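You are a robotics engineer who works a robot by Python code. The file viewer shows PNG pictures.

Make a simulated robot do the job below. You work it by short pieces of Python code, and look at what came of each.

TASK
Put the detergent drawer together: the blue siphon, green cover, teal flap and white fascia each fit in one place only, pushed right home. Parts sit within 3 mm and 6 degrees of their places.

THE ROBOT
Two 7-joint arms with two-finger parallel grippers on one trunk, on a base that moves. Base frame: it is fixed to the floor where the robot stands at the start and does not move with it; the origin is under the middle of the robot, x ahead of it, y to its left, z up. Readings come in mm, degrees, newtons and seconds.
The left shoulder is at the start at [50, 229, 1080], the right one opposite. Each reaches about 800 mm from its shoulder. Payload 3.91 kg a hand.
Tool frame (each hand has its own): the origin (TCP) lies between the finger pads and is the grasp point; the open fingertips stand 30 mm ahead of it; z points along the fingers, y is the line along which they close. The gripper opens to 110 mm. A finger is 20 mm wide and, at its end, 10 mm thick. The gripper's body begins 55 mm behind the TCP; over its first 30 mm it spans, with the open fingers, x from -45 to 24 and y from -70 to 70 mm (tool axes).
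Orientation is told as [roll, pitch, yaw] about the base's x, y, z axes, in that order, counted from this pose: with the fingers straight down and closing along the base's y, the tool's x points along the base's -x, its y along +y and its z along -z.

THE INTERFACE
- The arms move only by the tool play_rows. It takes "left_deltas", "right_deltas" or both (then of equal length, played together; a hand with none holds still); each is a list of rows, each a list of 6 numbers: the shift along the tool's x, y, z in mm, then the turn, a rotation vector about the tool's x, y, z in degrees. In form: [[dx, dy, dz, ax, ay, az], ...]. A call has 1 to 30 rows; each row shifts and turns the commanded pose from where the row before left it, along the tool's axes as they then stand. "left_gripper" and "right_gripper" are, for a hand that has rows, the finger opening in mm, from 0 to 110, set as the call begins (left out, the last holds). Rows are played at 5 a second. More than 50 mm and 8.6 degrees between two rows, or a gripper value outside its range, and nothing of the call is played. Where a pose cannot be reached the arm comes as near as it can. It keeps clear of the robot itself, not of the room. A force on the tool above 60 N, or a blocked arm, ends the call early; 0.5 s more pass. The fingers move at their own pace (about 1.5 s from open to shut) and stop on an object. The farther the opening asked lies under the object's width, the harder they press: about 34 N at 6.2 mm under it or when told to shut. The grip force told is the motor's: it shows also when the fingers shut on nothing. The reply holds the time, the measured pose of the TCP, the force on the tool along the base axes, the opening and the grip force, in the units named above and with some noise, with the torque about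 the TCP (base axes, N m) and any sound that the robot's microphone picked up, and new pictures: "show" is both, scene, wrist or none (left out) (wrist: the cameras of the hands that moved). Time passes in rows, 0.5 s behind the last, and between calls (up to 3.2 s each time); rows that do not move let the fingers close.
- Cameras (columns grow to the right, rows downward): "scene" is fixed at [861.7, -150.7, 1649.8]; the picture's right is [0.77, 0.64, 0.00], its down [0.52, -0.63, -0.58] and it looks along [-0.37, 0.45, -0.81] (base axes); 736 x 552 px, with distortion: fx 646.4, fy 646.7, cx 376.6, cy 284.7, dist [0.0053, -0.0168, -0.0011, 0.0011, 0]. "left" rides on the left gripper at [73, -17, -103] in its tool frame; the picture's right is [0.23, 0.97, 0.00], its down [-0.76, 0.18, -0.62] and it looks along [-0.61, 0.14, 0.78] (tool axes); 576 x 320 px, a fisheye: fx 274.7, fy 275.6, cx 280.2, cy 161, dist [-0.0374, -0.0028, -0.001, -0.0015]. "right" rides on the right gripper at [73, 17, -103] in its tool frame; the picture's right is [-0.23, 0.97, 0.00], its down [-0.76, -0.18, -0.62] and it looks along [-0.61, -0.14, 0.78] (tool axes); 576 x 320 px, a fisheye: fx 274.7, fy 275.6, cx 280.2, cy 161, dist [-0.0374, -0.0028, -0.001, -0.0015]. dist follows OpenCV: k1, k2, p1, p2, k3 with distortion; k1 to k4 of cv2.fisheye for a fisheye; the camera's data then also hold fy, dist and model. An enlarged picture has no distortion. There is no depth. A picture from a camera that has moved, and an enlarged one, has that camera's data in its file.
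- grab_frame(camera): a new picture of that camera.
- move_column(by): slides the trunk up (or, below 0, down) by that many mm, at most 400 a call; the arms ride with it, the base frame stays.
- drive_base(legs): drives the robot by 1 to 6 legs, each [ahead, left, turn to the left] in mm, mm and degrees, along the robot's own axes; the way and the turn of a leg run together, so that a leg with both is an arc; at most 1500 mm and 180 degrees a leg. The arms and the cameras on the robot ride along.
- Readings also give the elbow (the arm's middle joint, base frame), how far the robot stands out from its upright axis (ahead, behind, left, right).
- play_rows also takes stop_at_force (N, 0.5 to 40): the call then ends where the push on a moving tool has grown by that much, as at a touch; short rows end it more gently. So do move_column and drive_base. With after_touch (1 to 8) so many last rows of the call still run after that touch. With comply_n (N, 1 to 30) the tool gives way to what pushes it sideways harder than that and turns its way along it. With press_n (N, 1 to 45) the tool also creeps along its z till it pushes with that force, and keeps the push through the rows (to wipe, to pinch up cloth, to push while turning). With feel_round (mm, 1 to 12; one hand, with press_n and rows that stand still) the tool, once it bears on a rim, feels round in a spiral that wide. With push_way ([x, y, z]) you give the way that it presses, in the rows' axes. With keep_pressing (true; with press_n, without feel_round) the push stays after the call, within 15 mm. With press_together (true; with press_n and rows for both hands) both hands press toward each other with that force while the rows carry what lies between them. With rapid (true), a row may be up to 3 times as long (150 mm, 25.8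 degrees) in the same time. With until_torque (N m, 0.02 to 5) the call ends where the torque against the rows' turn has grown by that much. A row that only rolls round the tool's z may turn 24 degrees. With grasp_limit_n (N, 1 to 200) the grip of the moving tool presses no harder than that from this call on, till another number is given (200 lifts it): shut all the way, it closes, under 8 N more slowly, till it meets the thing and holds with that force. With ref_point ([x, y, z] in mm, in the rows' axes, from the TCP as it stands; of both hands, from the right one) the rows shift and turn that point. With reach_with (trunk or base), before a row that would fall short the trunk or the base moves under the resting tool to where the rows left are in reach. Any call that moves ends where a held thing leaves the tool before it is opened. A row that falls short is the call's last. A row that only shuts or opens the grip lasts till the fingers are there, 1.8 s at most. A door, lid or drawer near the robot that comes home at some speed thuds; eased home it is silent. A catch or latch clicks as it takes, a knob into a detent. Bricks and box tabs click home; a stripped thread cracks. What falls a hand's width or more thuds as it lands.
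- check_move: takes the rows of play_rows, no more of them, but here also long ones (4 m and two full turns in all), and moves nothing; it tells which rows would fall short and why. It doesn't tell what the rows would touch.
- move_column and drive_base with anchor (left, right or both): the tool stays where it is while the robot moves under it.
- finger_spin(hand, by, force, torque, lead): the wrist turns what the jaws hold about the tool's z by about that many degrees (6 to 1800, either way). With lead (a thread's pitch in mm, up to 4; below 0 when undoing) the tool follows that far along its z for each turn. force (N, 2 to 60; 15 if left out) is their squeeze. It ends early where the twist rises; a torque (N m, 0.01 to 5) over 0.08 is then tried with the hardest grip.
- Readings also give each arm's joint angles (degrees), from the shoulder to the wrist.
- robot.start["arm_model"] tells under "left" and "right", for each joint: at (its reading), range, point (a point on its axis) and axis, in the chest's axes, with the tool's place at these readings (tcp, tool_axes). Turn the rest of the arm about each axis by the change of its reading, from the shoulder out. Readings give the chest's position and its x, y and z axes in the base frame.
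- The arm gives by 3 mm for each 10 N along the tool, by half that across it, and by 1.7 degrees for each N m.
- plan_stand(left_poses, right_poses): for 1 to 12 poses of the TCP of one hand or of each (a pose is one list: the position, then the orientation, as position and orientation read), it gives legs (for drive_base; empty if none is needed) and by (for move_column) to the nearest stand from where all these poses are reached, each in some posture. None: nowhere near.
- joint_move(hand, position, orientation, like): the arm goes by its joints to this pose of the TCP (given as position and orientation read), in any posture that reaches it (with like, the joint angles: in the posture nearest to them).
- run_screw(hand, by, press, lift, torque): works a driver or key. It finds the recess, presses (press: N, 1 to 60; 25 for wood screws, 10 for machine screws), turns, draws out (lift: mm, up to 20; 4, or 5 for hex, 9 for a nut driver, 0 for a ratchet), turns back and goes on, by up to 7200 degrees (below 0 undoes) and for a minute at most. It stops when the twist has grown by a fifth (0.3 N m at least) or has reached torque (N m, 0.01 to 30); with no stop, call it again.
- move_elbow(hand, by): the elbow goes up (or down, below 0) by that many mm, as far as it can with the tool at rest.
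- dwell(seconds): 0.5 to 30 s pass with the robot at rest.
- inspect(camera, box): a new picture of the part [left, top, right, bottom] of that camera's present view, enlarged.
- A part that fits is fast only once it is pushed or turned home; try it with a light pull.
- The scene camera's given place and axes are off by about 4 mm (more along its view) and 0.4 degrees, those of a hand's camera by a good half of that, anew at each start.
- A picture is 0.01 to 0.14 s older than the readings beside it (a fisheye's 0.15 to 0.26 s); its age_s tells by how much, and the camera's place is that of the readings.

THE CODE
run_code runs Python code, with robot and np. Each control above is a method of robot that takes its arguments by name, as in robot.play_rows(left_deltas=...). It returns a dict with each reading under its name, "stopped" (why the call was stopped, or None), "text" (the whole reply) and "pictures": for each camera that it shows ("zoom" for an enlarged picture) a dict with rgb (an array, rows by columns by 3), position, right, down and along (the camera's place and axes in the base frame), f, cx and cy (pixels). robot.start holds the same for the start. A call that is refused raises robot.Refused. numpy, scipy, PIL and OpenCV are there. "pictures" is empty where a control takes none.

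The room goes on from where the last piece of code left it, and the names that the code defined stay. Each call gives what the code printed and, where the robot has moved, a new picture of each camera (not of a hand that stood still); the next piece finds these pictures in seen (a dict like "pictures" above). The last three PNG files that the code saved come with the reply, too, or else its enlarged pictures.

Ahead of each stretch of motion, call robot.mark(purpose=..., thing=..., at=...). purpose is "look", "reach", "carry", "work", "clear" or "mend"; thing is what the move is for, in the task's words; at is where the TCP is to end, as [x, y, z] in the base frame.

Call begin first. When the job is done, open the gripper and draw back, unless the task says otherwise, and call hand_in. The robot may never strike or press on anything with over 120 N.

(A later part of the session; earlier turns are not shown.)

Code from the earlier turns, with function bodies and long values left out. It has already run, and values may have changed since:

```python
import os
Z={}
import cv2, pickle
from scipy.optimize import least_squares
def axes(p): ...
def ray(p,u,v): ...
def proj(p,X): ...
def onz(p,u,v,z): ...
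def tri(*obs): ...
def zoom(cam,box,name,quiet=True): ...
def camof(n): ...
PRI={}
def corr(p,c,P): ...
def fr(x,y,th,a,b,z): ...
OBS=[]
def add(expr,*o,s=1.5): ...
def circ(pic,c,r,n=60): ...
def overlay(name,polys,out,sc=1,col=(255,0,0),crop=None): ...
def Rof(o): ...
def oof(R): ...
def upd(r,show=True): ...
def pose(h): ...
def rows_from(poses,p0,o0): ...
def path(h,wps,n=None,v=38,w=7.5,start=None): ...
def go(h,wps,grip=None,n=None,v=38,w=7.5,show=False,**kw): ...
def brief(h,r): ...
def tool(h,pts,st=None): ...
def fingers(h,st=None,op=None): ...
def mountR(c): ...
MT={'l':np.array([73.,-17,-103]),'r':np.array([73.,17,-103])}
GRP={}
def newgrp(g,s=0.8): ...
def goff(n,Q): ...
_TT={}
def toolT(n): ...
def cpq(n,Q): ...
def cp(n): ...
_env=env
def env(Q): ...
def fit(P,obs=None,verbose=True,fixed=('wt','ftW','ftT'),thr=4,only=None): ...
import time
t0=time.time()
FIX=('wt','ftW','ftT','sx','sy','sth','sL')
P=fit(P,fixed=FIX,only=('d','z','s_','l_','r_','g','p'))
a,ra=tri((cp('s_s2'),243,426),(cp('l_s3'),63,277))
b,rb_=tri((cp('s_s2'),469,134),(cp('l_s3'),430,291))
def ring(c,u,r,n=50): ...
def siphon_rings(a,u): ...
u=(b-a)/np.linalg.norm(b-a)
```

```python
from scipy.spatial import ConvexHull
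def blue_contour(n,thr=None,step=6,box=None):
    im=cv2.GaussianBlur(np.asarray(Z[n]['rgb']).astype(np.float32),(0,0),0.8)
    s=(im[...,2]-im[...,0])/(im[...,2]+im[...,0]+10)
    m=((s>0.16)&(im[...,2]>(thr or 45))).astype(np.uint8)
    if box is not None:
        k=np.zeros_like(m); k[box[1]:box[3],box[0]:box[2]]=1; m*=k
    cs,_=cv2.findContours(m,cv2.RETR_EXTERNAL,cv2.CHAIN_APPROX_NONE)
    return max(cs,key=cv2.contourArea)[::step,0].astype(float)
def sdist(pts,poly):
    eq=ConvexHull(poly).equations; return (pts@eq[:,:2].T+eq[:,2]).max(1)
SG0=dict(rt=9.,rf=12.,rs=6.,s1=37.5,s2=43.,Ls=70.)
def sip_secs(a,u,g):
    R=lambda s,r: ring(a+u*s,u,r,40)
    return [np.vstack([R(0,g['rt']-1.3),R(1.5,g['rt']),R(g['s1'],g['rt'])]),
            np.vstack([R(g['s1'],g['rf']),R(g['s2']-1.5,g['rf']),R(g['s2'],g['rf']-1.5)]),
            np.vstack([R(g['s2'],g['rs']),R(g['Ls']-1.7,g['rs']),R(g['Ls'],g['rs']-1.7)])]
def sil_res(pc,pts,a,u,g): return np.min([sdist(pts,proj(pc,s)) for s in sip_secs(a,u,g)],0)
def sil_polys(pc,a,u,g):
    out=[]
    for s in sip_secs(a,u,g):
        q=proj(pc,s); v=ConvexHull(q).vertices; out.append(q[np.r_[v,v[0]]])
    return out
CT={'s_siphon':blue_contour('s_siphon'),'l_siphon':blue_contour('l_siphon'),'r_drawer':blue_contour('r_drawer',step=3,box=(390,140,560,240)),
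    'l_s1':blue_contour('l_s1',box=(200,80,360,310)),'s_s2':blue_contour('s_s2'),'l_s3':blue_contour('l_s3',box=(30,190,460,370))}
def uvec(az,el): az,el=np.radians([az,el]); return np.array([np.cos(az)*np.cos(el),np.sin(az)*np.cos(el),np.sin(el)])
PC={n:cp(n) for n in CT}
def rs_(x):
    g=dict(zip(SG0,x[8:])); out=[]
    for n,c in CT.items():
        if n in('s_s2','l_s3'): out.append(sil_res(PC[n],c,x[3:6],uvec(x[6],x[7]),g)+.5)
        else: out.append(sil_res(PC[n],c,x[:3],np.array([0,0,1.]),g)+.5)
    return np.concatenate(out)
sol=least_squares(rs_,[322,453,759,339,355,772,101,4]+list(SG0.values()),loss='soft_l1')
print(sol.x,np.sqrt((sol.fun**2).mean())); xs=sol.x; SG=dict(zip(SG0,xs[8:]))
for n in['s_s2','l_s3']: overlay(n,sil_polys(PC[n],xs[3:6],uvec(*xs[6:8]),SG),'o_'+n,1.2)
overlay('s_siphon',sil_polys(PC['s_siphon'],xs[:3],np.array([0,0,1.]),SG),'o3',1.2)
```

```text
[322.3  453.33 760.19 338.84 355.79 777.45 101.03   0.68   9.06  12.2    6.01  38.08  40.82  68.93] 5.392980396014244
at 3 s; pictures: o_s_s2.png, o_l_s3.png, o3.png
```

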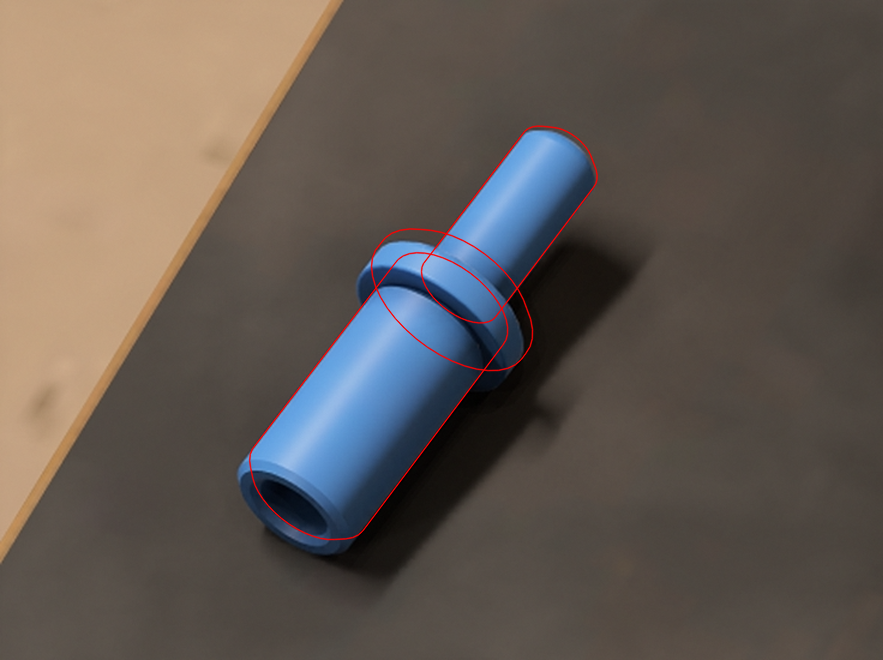

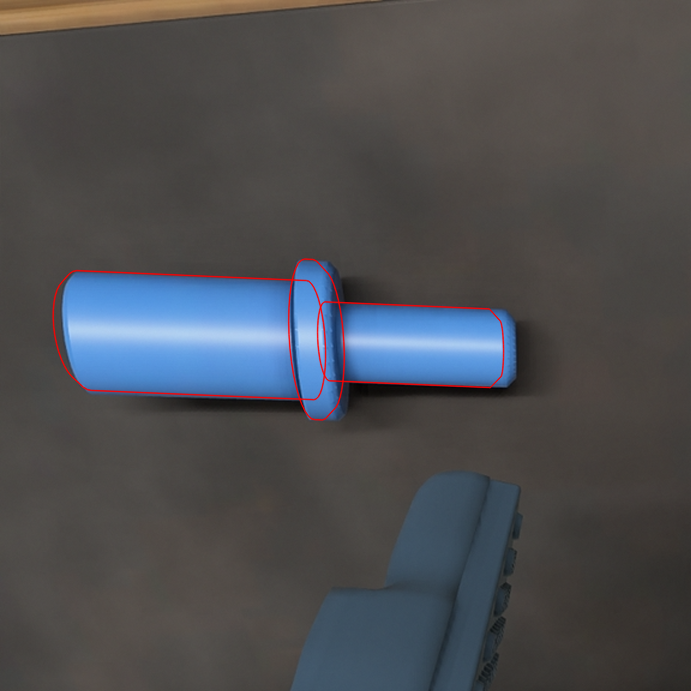

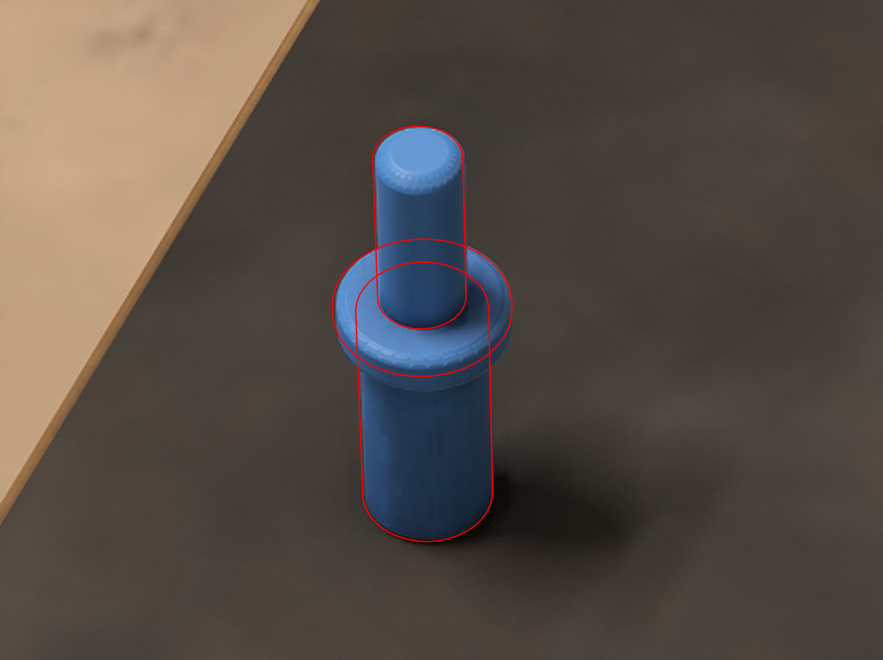

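```python
r=upd(robot.dwell(seconds=0.5),False); brief('left',r)
zoom('scene',[310,205,370,255],'s_s4'); zoom('left',[160,20,280,120],'l_s4'); GRP['l_s4']='gL1'
for a_,b_ in[('s_s2','s_s4'),('l_s3','l_s4')]:
    print(a_,np.abs(np.asarray(Z[a_]['rgb'],float)-np.asarray(Z[b_]['rgb'],float)).mean(),Z[a_]['position'],Z[b_]['position'],Z[b_]['age_s'])
CT['s_s4']=blue_contour('s_s4'); CT['l_s4']=blue_contour('l_s4',box=(30,190,460,370))
for n in['s_s2','s_s4','l_s3','l_s4']: print(n,CT[n].min(0),CT[n].max(0))
```

```text
t 3.2 stopped None left [321.8, 453.7, 889.2] [0.0, 0.1, 0.0] F [-0.6, 0.3, 0.7] T [-0.02, 0.02, 0.01] open 40.5 0.2
s_s2 1.0900214097496705 [ 861.7 -150.7 1649.8] [ 861.7 -150.7 1649.8] 0.035
l_s3 10.099722905414094 [247.2 437.1 992.8] [247.2 437.2 992.8] 0.237
s_s2 [198. 108.] [494. 461.]
s_s4 [198. 109.] [495. 461.]
l_s3 [ 51. 216.] [430. 349.]
l_s4 [ 55. 195.] [421. 330.]
at 3 s; pictures: scene, s_s4.png, l_s4.png
```

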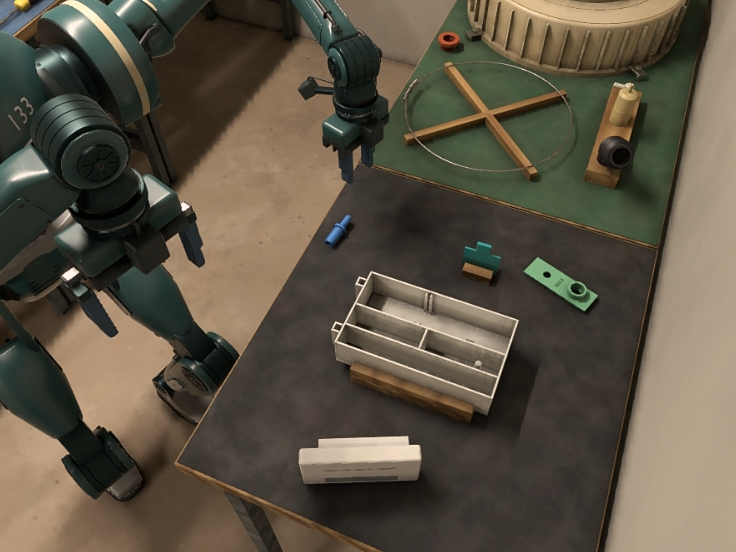

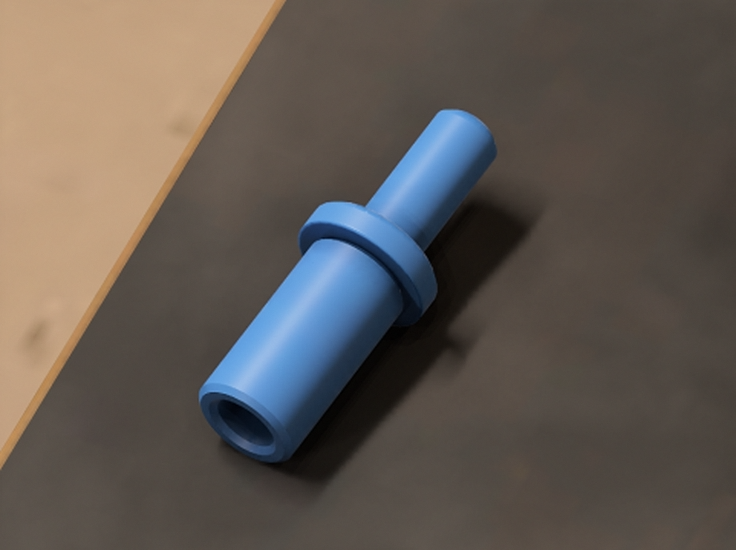

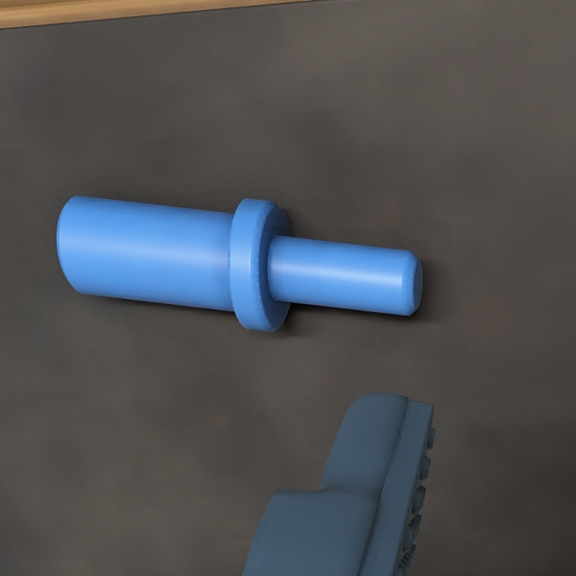

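```python
for n in['s_s2','l_s3']: CT.pop(n)
PC={n:cp(n) for n in CT}
def rs_(x):
    g=dict(zip(SG0,x[8:])); out=[]
    for n,c in CT.items():
        if n in('s_s4','l_s4'): out.append(sil_res(PC[n],c,x[3:6],uvec(x[6],x[7]),g)+.5)
        else: out.append(sil_res(PC[n],c,x[:3],np.array([0,0,1.]),g)+.5)
    return np.concatenate(out)
sol=least_squares(rs_,[322,453,759,339,355,772,101,4]+list(SG0.values()),loss='soft_l1')
print(sol.x,np.sqrt((sol.fun**2).mean())); xs=sol.x; SG=dict(zip(SG0,xs[8:]))
for n in['s_s4','l_s4']: overlay(n,sil_polys(PC[n],xs[3:6],uvec(*xs[6:8]),SG),'o_'+n,1.2)
print('true tool',toolT('l_s4')[0]+goff('l_s4',P),'reading',pose('left')[0])
```

```text
[322.32 453.33 760.67 334.99 356.45 770.24  98.42   5.39   9.08  12.16   6.06  35.46  40.29  68.35] 5.097469767019672
true tool [320.86 454.5  891.63] reading [321.8 453.7 889.2]
at 3 s; pictures: o_s_s4.png, o_l_s4.png
```

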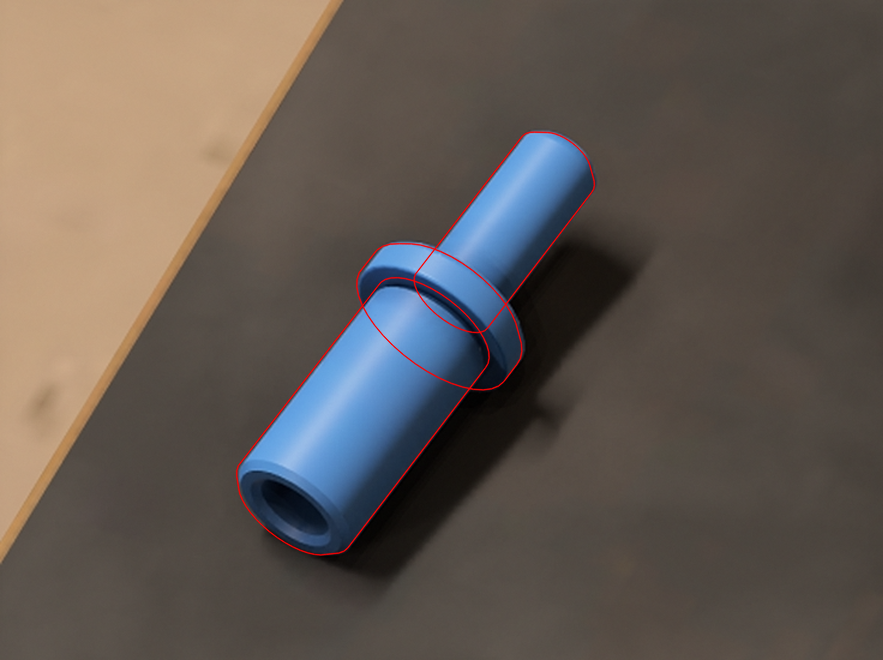

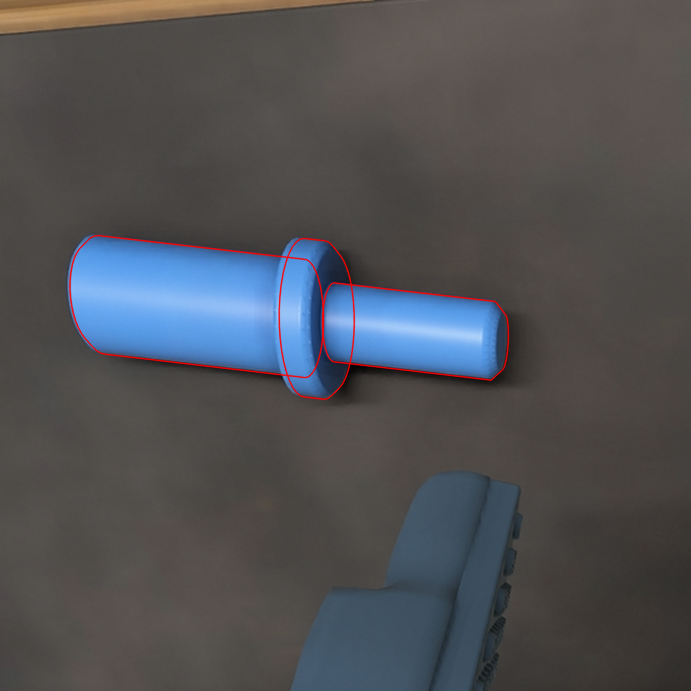

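```python
a_s=xs[3:6].copy(); u_s=uvec(*xs[6:8]); AL=30.
OFF=toolT('l_s4')[0]+goff('l_s4',P)-pose('left')[0]
o_g=[0,90-xs[7]-AL,xs[6]]
Rg=Rof(o_g); print('axis in tool',Rg.T@(-u_s))
tip=a_s+u_s*(SG['Ls']-20); p_g=tip-30*Rg[:,2]-OFF
p_pre=p_g-22*Rg[:,2]+[0,0,10]
print(p_g,p_pre,o_g)
rows=path('left',[((p_pre+pose('left')[0])/2+[0,0,14],np.array(o_g)*0.6),(p_pre,o_g)])
print(len(rows),robot.check_move(left_deltas=rows)['text'])
e=env(P); D,C,F,A=e['D'],e['C'],e['F'],e['A']
bm=(P['b1']+P['b2'])/2
o_p=[0,-AL,P['dth']-90]; Rp=Rof(o_p); print(Rp.T@[0,0,-1])
p_p=D(P['spa'],bm,832)-30*Rp[:,2]
seq=[(p_pre,o_g),(p_g,o_g),(p_g+[0,0,120],o_g),((p_g+p_p-[150,150,0])/2+[0,0,150],(np.array(o_g)+o_p)/2),(p_p-[150,150,-100],o_p),(p_p-[150,150,0],o_p)]
print(robot.check_move(left_deltas=rows_from(seq,*pose('left')))['text'])
```

```text
axis in tool [0.5  0.   0.87]
[325.29 427.46 789.73] [322.67 445.2  812.47] [0, np.float64(54.610765957871195), np.float64(98.42383022645964)]
19 every row is in reach
[0.5  0.   0.87]
every row is in reach
at 3 s; pictures: scene
```

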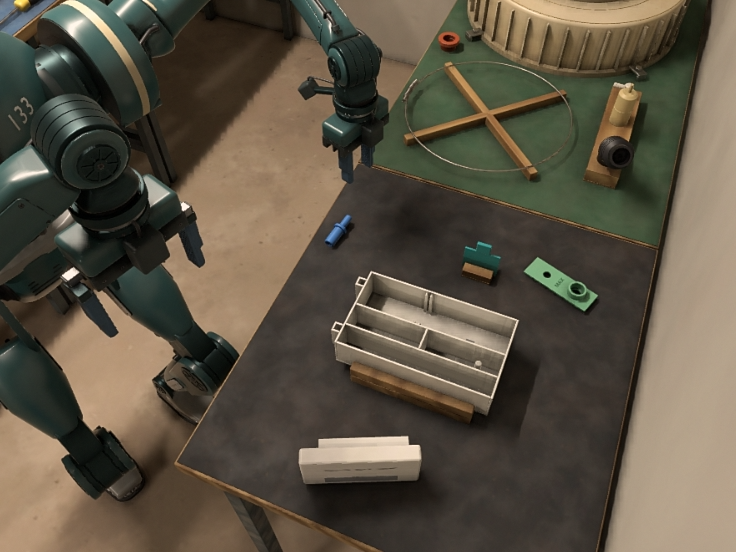

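```python
robot.mark(purpose='mend',thing='blue siphon',at=[float(v) for v in p_g])
r=upd(robot.play_rows(left_deltas=rows+[[0]*6],left_gripper=32),False); brief('left',r); print(r['left_joint angles'],r['left_elbow'])
def zoomat(cam,X,half,name,grp=None):
    g=robot.grab_frame(camera=cam)['pictures'][cam]
    u,v=proj(corr(g,name[0],P),X).mean(0); H,W_=g['rgb'].shape[:2]
    hx,hy=(half,half) if np.isscalar(half) else half
    box=[max(0,u-hx),max(0,v-hy),min(W_,u+hx),min(H,v+hy)]
    zoom(cam,box,name)
    if grp: GRP[name]=grp; newgrp(grp)
    return box
print(zoomat('left',a_s+u_s*45,60,'l_s5','gL2')); zoomat('scene',a_s+u_s*55+[0,0,10],40,'s_s5')
```

```text
t 7.3 stopped None left [320.7, 447.3, 811.1] [-0.2, 54.7, 98.3] F [0.0, -1.3, 0.5] T [0.04, -0.02, -0.01] open 31.5 0.0
  > left joints allow a turn about the tool's z of: [230.0, -110.0]
[3.4, 96.2, -41.4, 86.1, 160.6, -70.5, 57.6] [64.6, 537.9, 1099.7]
[np.float64(219.09909607098268), np.float64(34.480949171945596), np.float64(339.0990960709827), np.float64(154.4809491719456)]
at 7 s; pictures: scene, left, l_s5.png, s_s5.png
```

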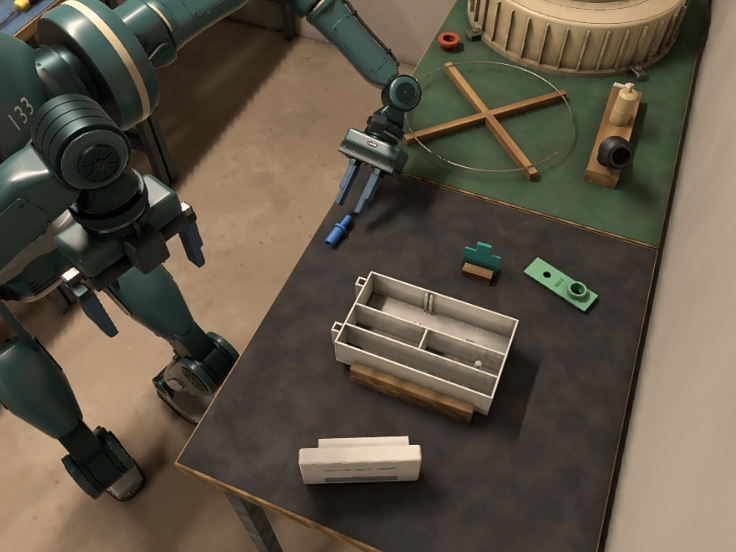

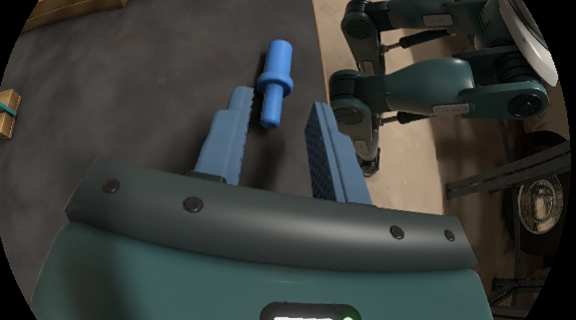

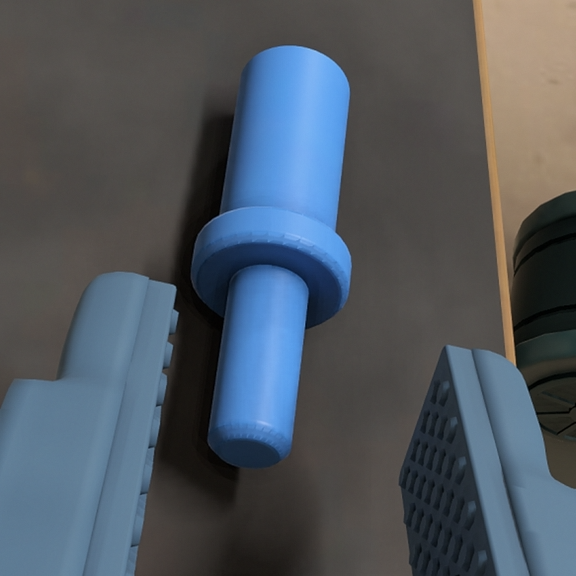

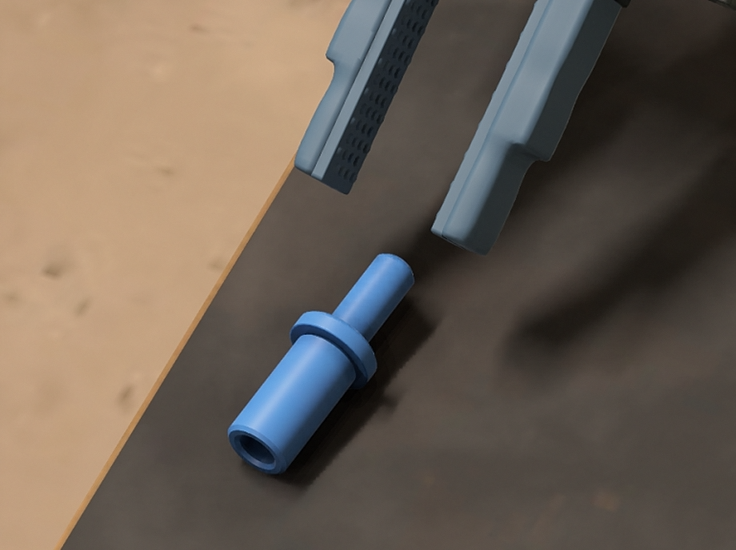

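```python
def blue_contour(n,thr=45,step=6,box=None,sat=0.16,seed=None):
    im=cv2.GaussianBlur(np.asarray(Z[n]['rgb']).astype(np.float32),(0,0),0.8)
    s=(im[...,2]-im[...,0])/(im[...,2]+im[...,0]+10)
    m=((s>sat)&(im[...,2]>thr)).astype(np.uint8)
    if box is not None:
        k=np.zeros_like(m); k[box[1]:box[3],box[0]:box[2]]=1; m*=k
    cs,_=cv2.findContours(m,cv2.RETR_EXTERNAL,cv2.CHAIN_APPROX_NONE)
    c=max(cs,key=cv2.contourArea)[::step,0].astype(float)
    if box is not None: c=c[(c[:,0]>box[0]+1)&(c[:,0]<box[2]-2)&(c[:,1]>box[1]+1)&(c[:,1]<box[3]-2)]
    return c
add("T('l_s5',fw,15.75+fo,fzz)",('l_s5',446,345),('s_s5',321,178),s=2.5)
add("T('l_s5',-fw,15.75+fo,fzz)",('l_s5',398,484),('s_s5',348,196),s=2.5)
add("T('l_s5',fw,-15.75-fo,fzz)",('l_s5',177,285),('s_s5',431,231),s=2.5)
c5=blue_contour('l_s5',box=(184,20,380,490),sat=.2); c6=blue_contour('s_s5',box=(200,240,422,490))
def f_(x):
    Q=dict(P); Q.update(gL2_x=x[5],gL2_y=x[6],gL2_z=x[7]); e_=env(Q); u=uvec(x[3],x[4])
    r=[sil_res(cpq('l_s5',Q),c5,x[:3],u,SG)+.5,sil_res(cp('s_s5'),c6,x[:3],u,SG)+.5,sil_res(PC['l_s4'],CT['l_s4'],x[:3],u,SG)+.5]
    for o in OBS[-6:]: r.append((proj(cpq(o[2],Q),eval(o[1],e_))[0]-o[3:5]))
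    return np.concatenate(r)
sol=least_squares(f_,np.r_[xs[3:8],0,0,0],loss='soft_l1'); x=sol.x; print(x,np.sqrt((sol.fun**2).mean()),sol.fun[-12:])
P.update(gL2_x=x[5],gL2_y=x[6],gL2_z=x[7]); a_s=x[:3]; u_s=uvec(x[3],x[4])
pt,Rt=toolT('l_s5'); pt=pt+goff('l_s5',P); OFF=pt-pose('left')[0]; print('OFF',OFF,oof(Rt))
overlay('l_s5',sil_polys(cp('l_s5'),a_s,u_s,SG),'o1',1.2)
tip=a_s+u_s*(SG['Ls']-20); print('tip target in tool',(tip-pt)@Rt,'axis',-u_s@Rt)
```

```text
[335.16 356.24 770.51  98.95   5.59  -3.53  -0.61   1.66] 5.407000648115331 [-1.07 -0.72 -8.23  0.61  1.73 -7.63 -8.2  -2.37 -1.3   0.36 -8.4  -2.08]
OFF [-2.49 -1.04  3.3 ] [-0.24 54.67 98.29]
tip target in tool [-6.87 -3.   58.08] axis [ 0.5  -0.01  0.87]
at 7 s; pictures: o1.png
```

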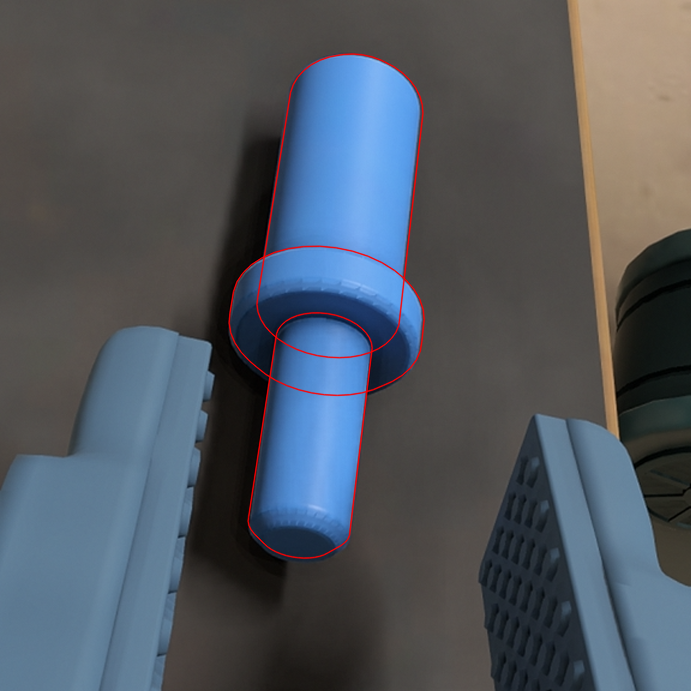

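```python
p,o=pose('left'); d=(tip-pt)@Rt-[0,0,30]
pg=p+Rof(o)@d; o_g=[0,54.5,98.8]
robot.mark(purpose='mend',thing='blue siphon',at=[float(v) for v in pg])
r=go('left',[(pg,o_g)],n=5,stop_at_force=8)
if not r['stopped']:
    r=upd(robot.play_rows(left_deltas=[[0]*6],left_gripper=0),False); brief('left',r)
zoom('left',[220,35,340,155],'l_s6'); GRP['l_s6']='gL3'; newgrp('gL3'); zoomat('scene',a_s+u_s*55+[0,0,10],40,'s_s6')
```

```text
t 9.0 stopped None left [327.3, 427.1, 790.8] [-0.2, 54.7, 98.4] F [0.6, 1.0, 0.8] T [-0.04, -0.01, 0.02] open 31.5 0.1
  > left joints allow a turn about the tool's z of: [230.0, -110.0]
t 9.8 stopped None left [327.0, 427.0, 790.7] [-0.2, 54.6, 98.9] F [0.5, 0.0, 0.1] T [0.02, 0.0, -0.04] open 10.6 34.5
  > left joints allow a turn about the tool's z of: [230.0, -110.0]
at 10 s; pictures: scene, left, l_s6.png, s_s6.png
```

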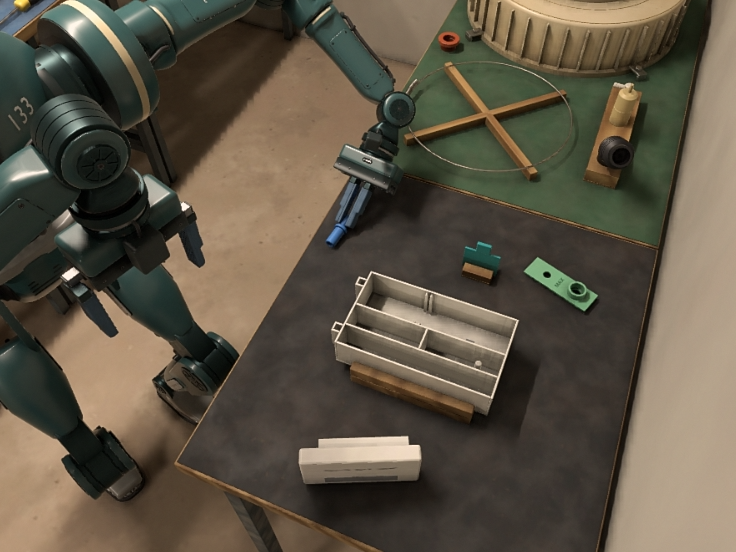

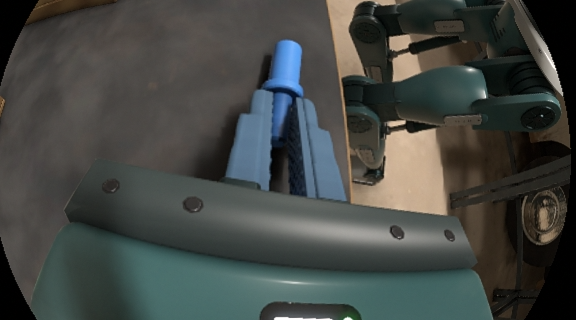

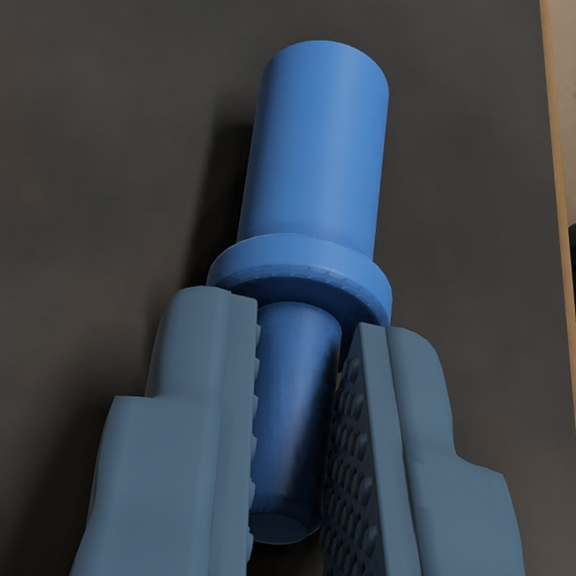

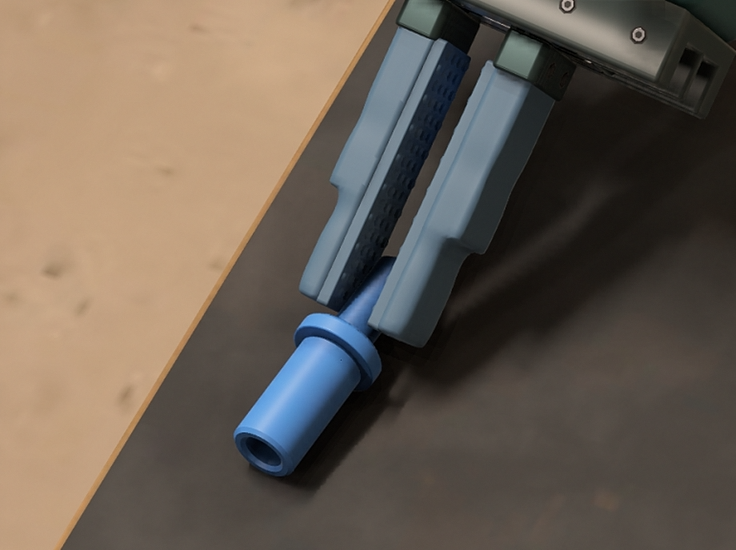

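```python
p,o=pose('left')
p_h=p_p-[150,150,0]+[0,0,90]
wl=[(p+[2,0,45],[0,52,95]),(p+[50,-70,135],[0,24,38]),(p_h,o_p)]
rl=path('left',wl,n=29,w=8.3)
rr=path('right',[([460,-130,990],[0,0,41.9])],n=16); rr=rr+[[0.]*6]*(len(rl)-len(rr))
print(np.max([np.linalg.norm(x[:3]) for x in rl]),np.max([np.linalg.norm(x[3:]) for x in rl]))
c=robot.check_move(left_deltas=rl,right_deltas=rr); print(c['text'])
if 'every row' in c['text'] and np.max([np.linalg.norm(x[3:]) for x in rl])<8.6:
    robot.mark(purpose='carry',thing='blue siphon',at=[float(v) for v in p_p])
    r=upd(robot.play_rows(left_deltas=rl,right_deltas=rr,right_gripper=60))
```

```text
27.88519213291832 7.551477926834687
every row is in reach
time: 16.0
left_position: [529.0, 165.7, 947.2]
left_orientation: [0.3, -29.9, -72.8]
left_ft_force: [0.2, 0.3, -0.2]
left_torque: [0.02, 0.02, 0.02]
left_opening: 10.6
left_gripper_force: 33.9
left_joint angles: [71.8, 44.2, -58.4, 92.1, 91.8, -82.5, -29.3]
left_elbow: [276.2, 433.3, 1020.8]
right_position: [459.8, -130.1, 990.3]
right_orientation: [0.1, 0.0, 42.0]
right_ft_force: [0.7, -0.4, -0.4]
right_torque: [-0.02, 0.01, 0.02]
right_opening: 60.3
right_gripper_force: 0.0
right_joint angles: [101.0, 34.3, -86.8, 97.2, -79.7, 98.0, -158.0]
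right_elbow: [312.6, -386.1, 1134.2]
left joints allow a turn about the tool's z of: [140.0, -200.0]
right joints allow a turn about the tool's z of: [350.0, -10.0]
trunk travel left (down, up): [-300.0, 203.0]
robot x, y, heading: [3.2, -1.2, -0.1]
stands out: [580.0, 295.0, 506.0, 448.0]
chest position: [-0.1, 0.1, 1083.1]
chest axes: [[1.0, 0.0, 0.0], [0.0, 1.0, -0.0001], [0.0, 0.0001, 1.0]]
at 16 s; pictures: scene, right, left
```

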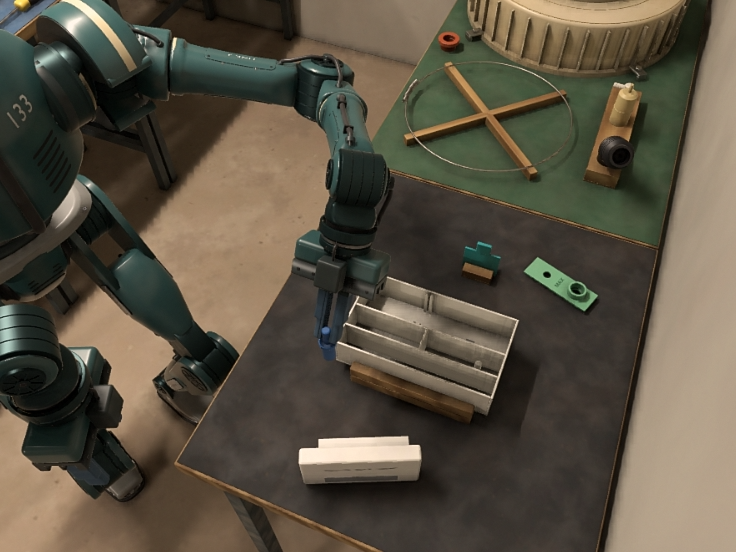

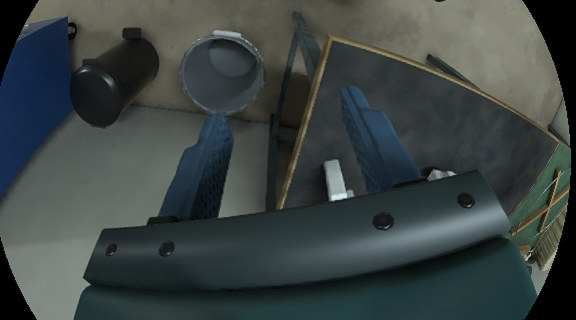

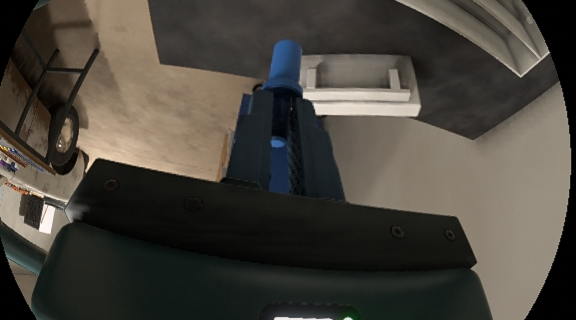

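```python
zoom('left',[295,35,430,130],'l_f2'); GRP['l_f2']='gL4'; newgrp('gL4')
zoom('left',[360,50,425,115],'l_f3'); GRP['l_f3']='gL4'
zoom('right',[305,150,365,210],'r_f3'); GRP['r_f3']='gR1'; newgrp('gR1')
robot.mark(purpose='carry',thing='blue siphon',at=[float(v) for v in p_p])
r=upd(robot.drive_base(legs=[[150,150,0]]))
```

```text
time: 18.0
left_position: [677.9, 315.7, 946.9]
left_orientation: [0.3, -29.9, -72.8]
left_ft_force: [-0.7, 0.2, 0.0]
left_torque: [-0.01, 0.02, 0.04]
left_opening: 10.6
left_gripper_force: 34.0
left_joint angles: [71.9, 44.2, -58.5, 92.1, 91.8, -82.6, -29.1]
left_elbow: [424.2, 584.1, 1021.7]
right_position: [609.4, 22.3, 991.4]
right_orientation: [0.1, 0.0, 42.0]
right_ft_force: [-0.5, -0.1, -0.4]
right_torque: [0.03, -0.03, -0.02]
right_opening: 60.3
right_gripper_force: 0.0
right_joint angles: [101.0, 34.2, -86.8, 97.2, -79.7, 98.1, -158.0]
right_elbow: [463.9, -236.6, 1133.6]
trunk travel left (down, up): [-303.0, 200.0]
robot x, y, heading: [148.8, 155.5, -0.1]
stands out: [580.0, 295.0, 506.0, 449.0]
chest position: [149.0, 150.9, 1083.5]
chest axes: [[1.0, -0.0001, 0.0004], [0.0001, 1.0, 0.0004], [-0.0004, -0.0004, 1.0]]
at 18 s; pictures: scene, right, left, l_f2.png, l_f3.png, r_f3.png
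```

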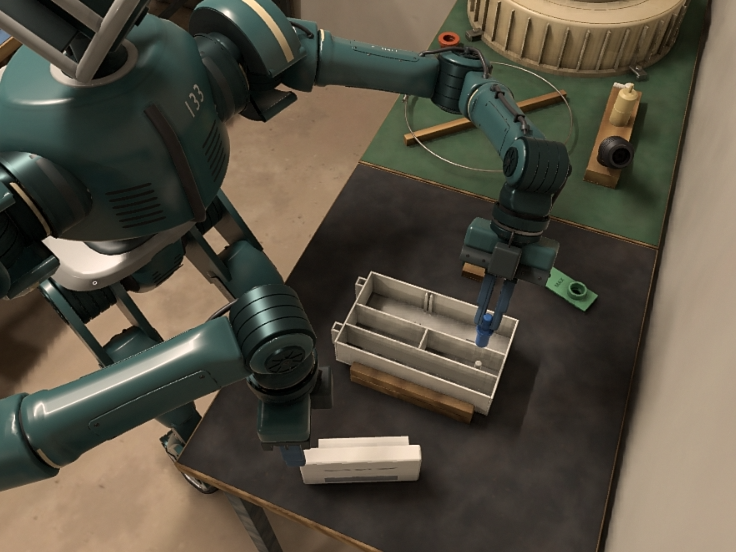

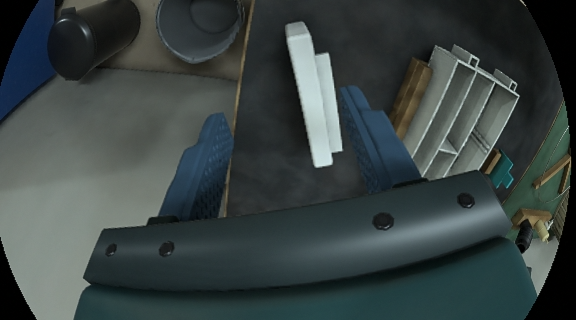

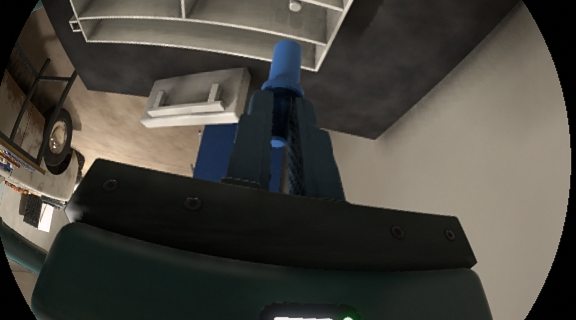

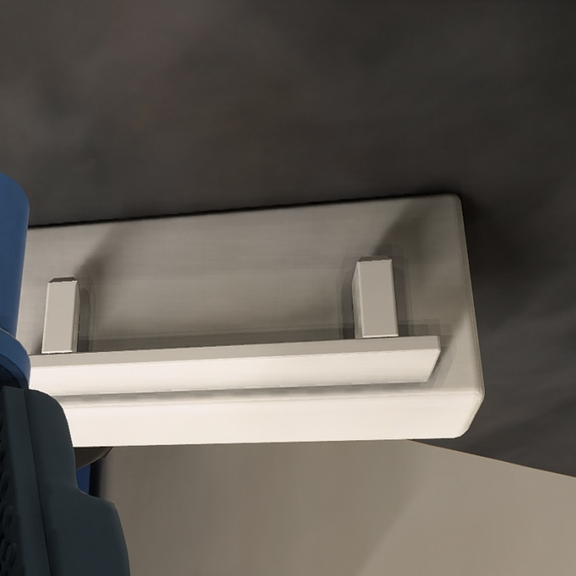

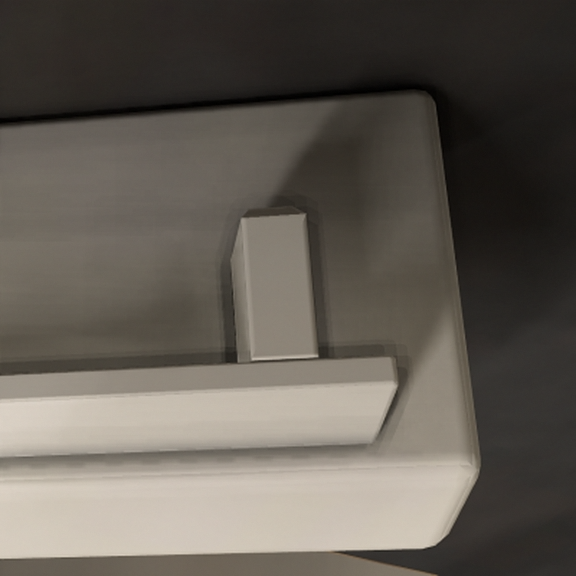

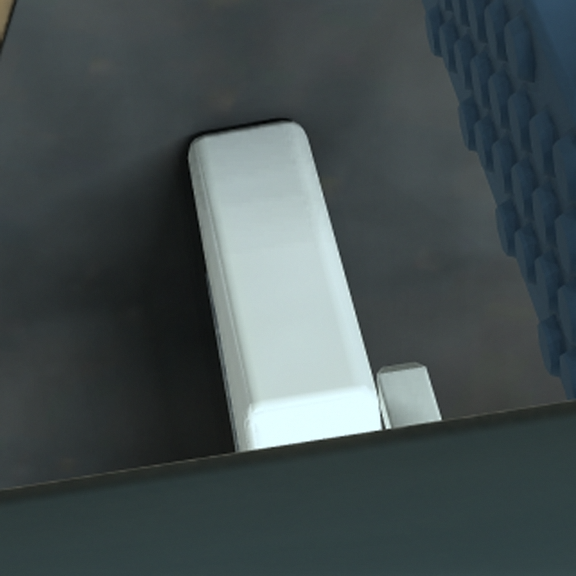

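```python
r=upd(robot.dwell(seconds=0.5),False); brief('left',r)
zoom('left',[235,0,365,100],'l_a1'); GRP['l_a1']='gL5'; newgrp('gL5')
zoom('scene',[450,295,520,385],'s_a1')
zoom('left',[60,0,260,80],'l_a2'); GRP['l_a2']='gL5'
```

```text
t 18.5 stopped None left [678.6, 317.9, 947.7] [0.2, -29.9, -72.8] F [-0.6, -0.2, -0.4] T [-0.01, 0.0, 0.01] open 10.6 33.6
at 19 s; pictures: scene, l_a1.png, s_a1.png, l_a2.png
```

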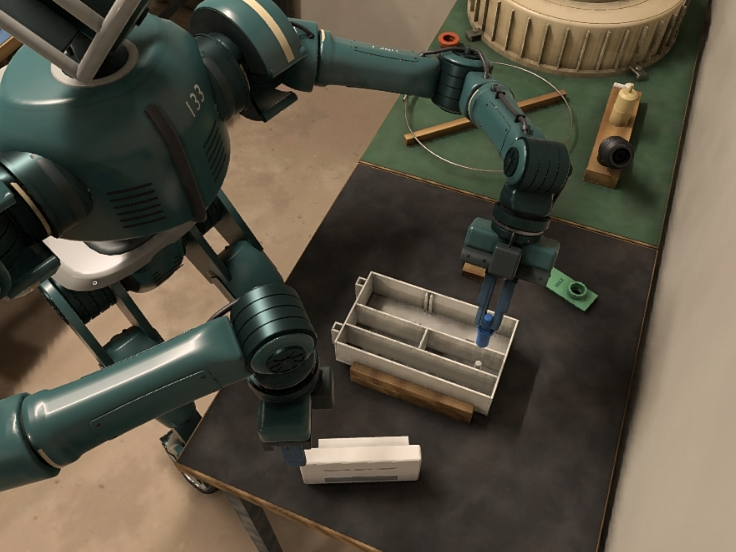

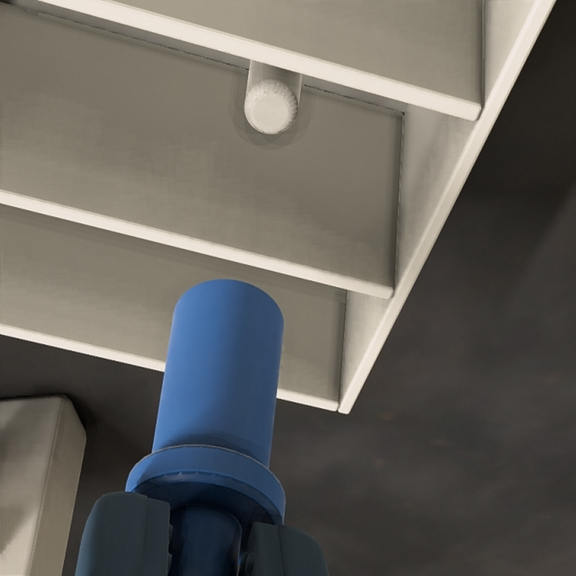

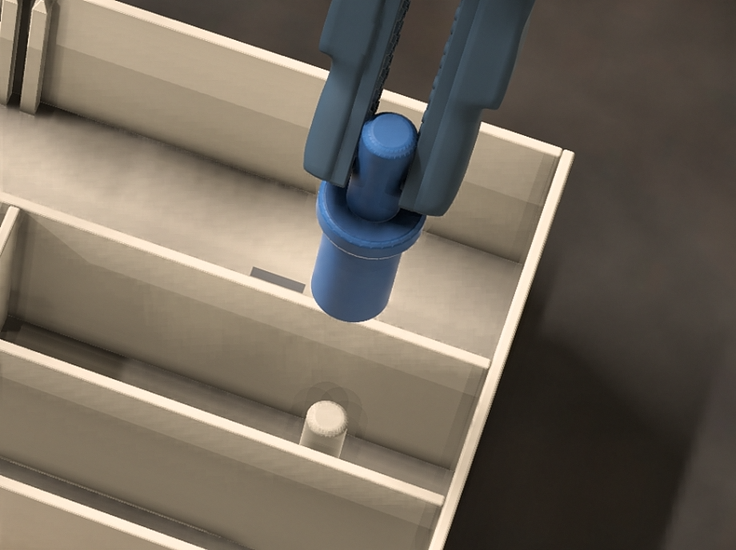

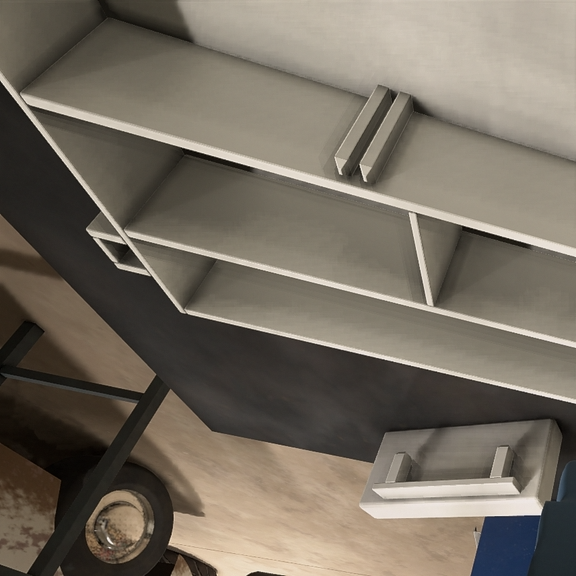

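```python
zoom('right',[400,35,530,185],'r_a1'); GRP['r_a1']='gR2'; newgrp('gR2')
zoom('right',[240,12,400,172],'r_a2'); GRP['r_a2']='gR2'
zoom('right',[440,35,525,105],'r_a3'); GRP['r_a3']='gR2'
```

```text
at 19 s; pictures: r_a1.png, r_a2.png, r_a3.png
```

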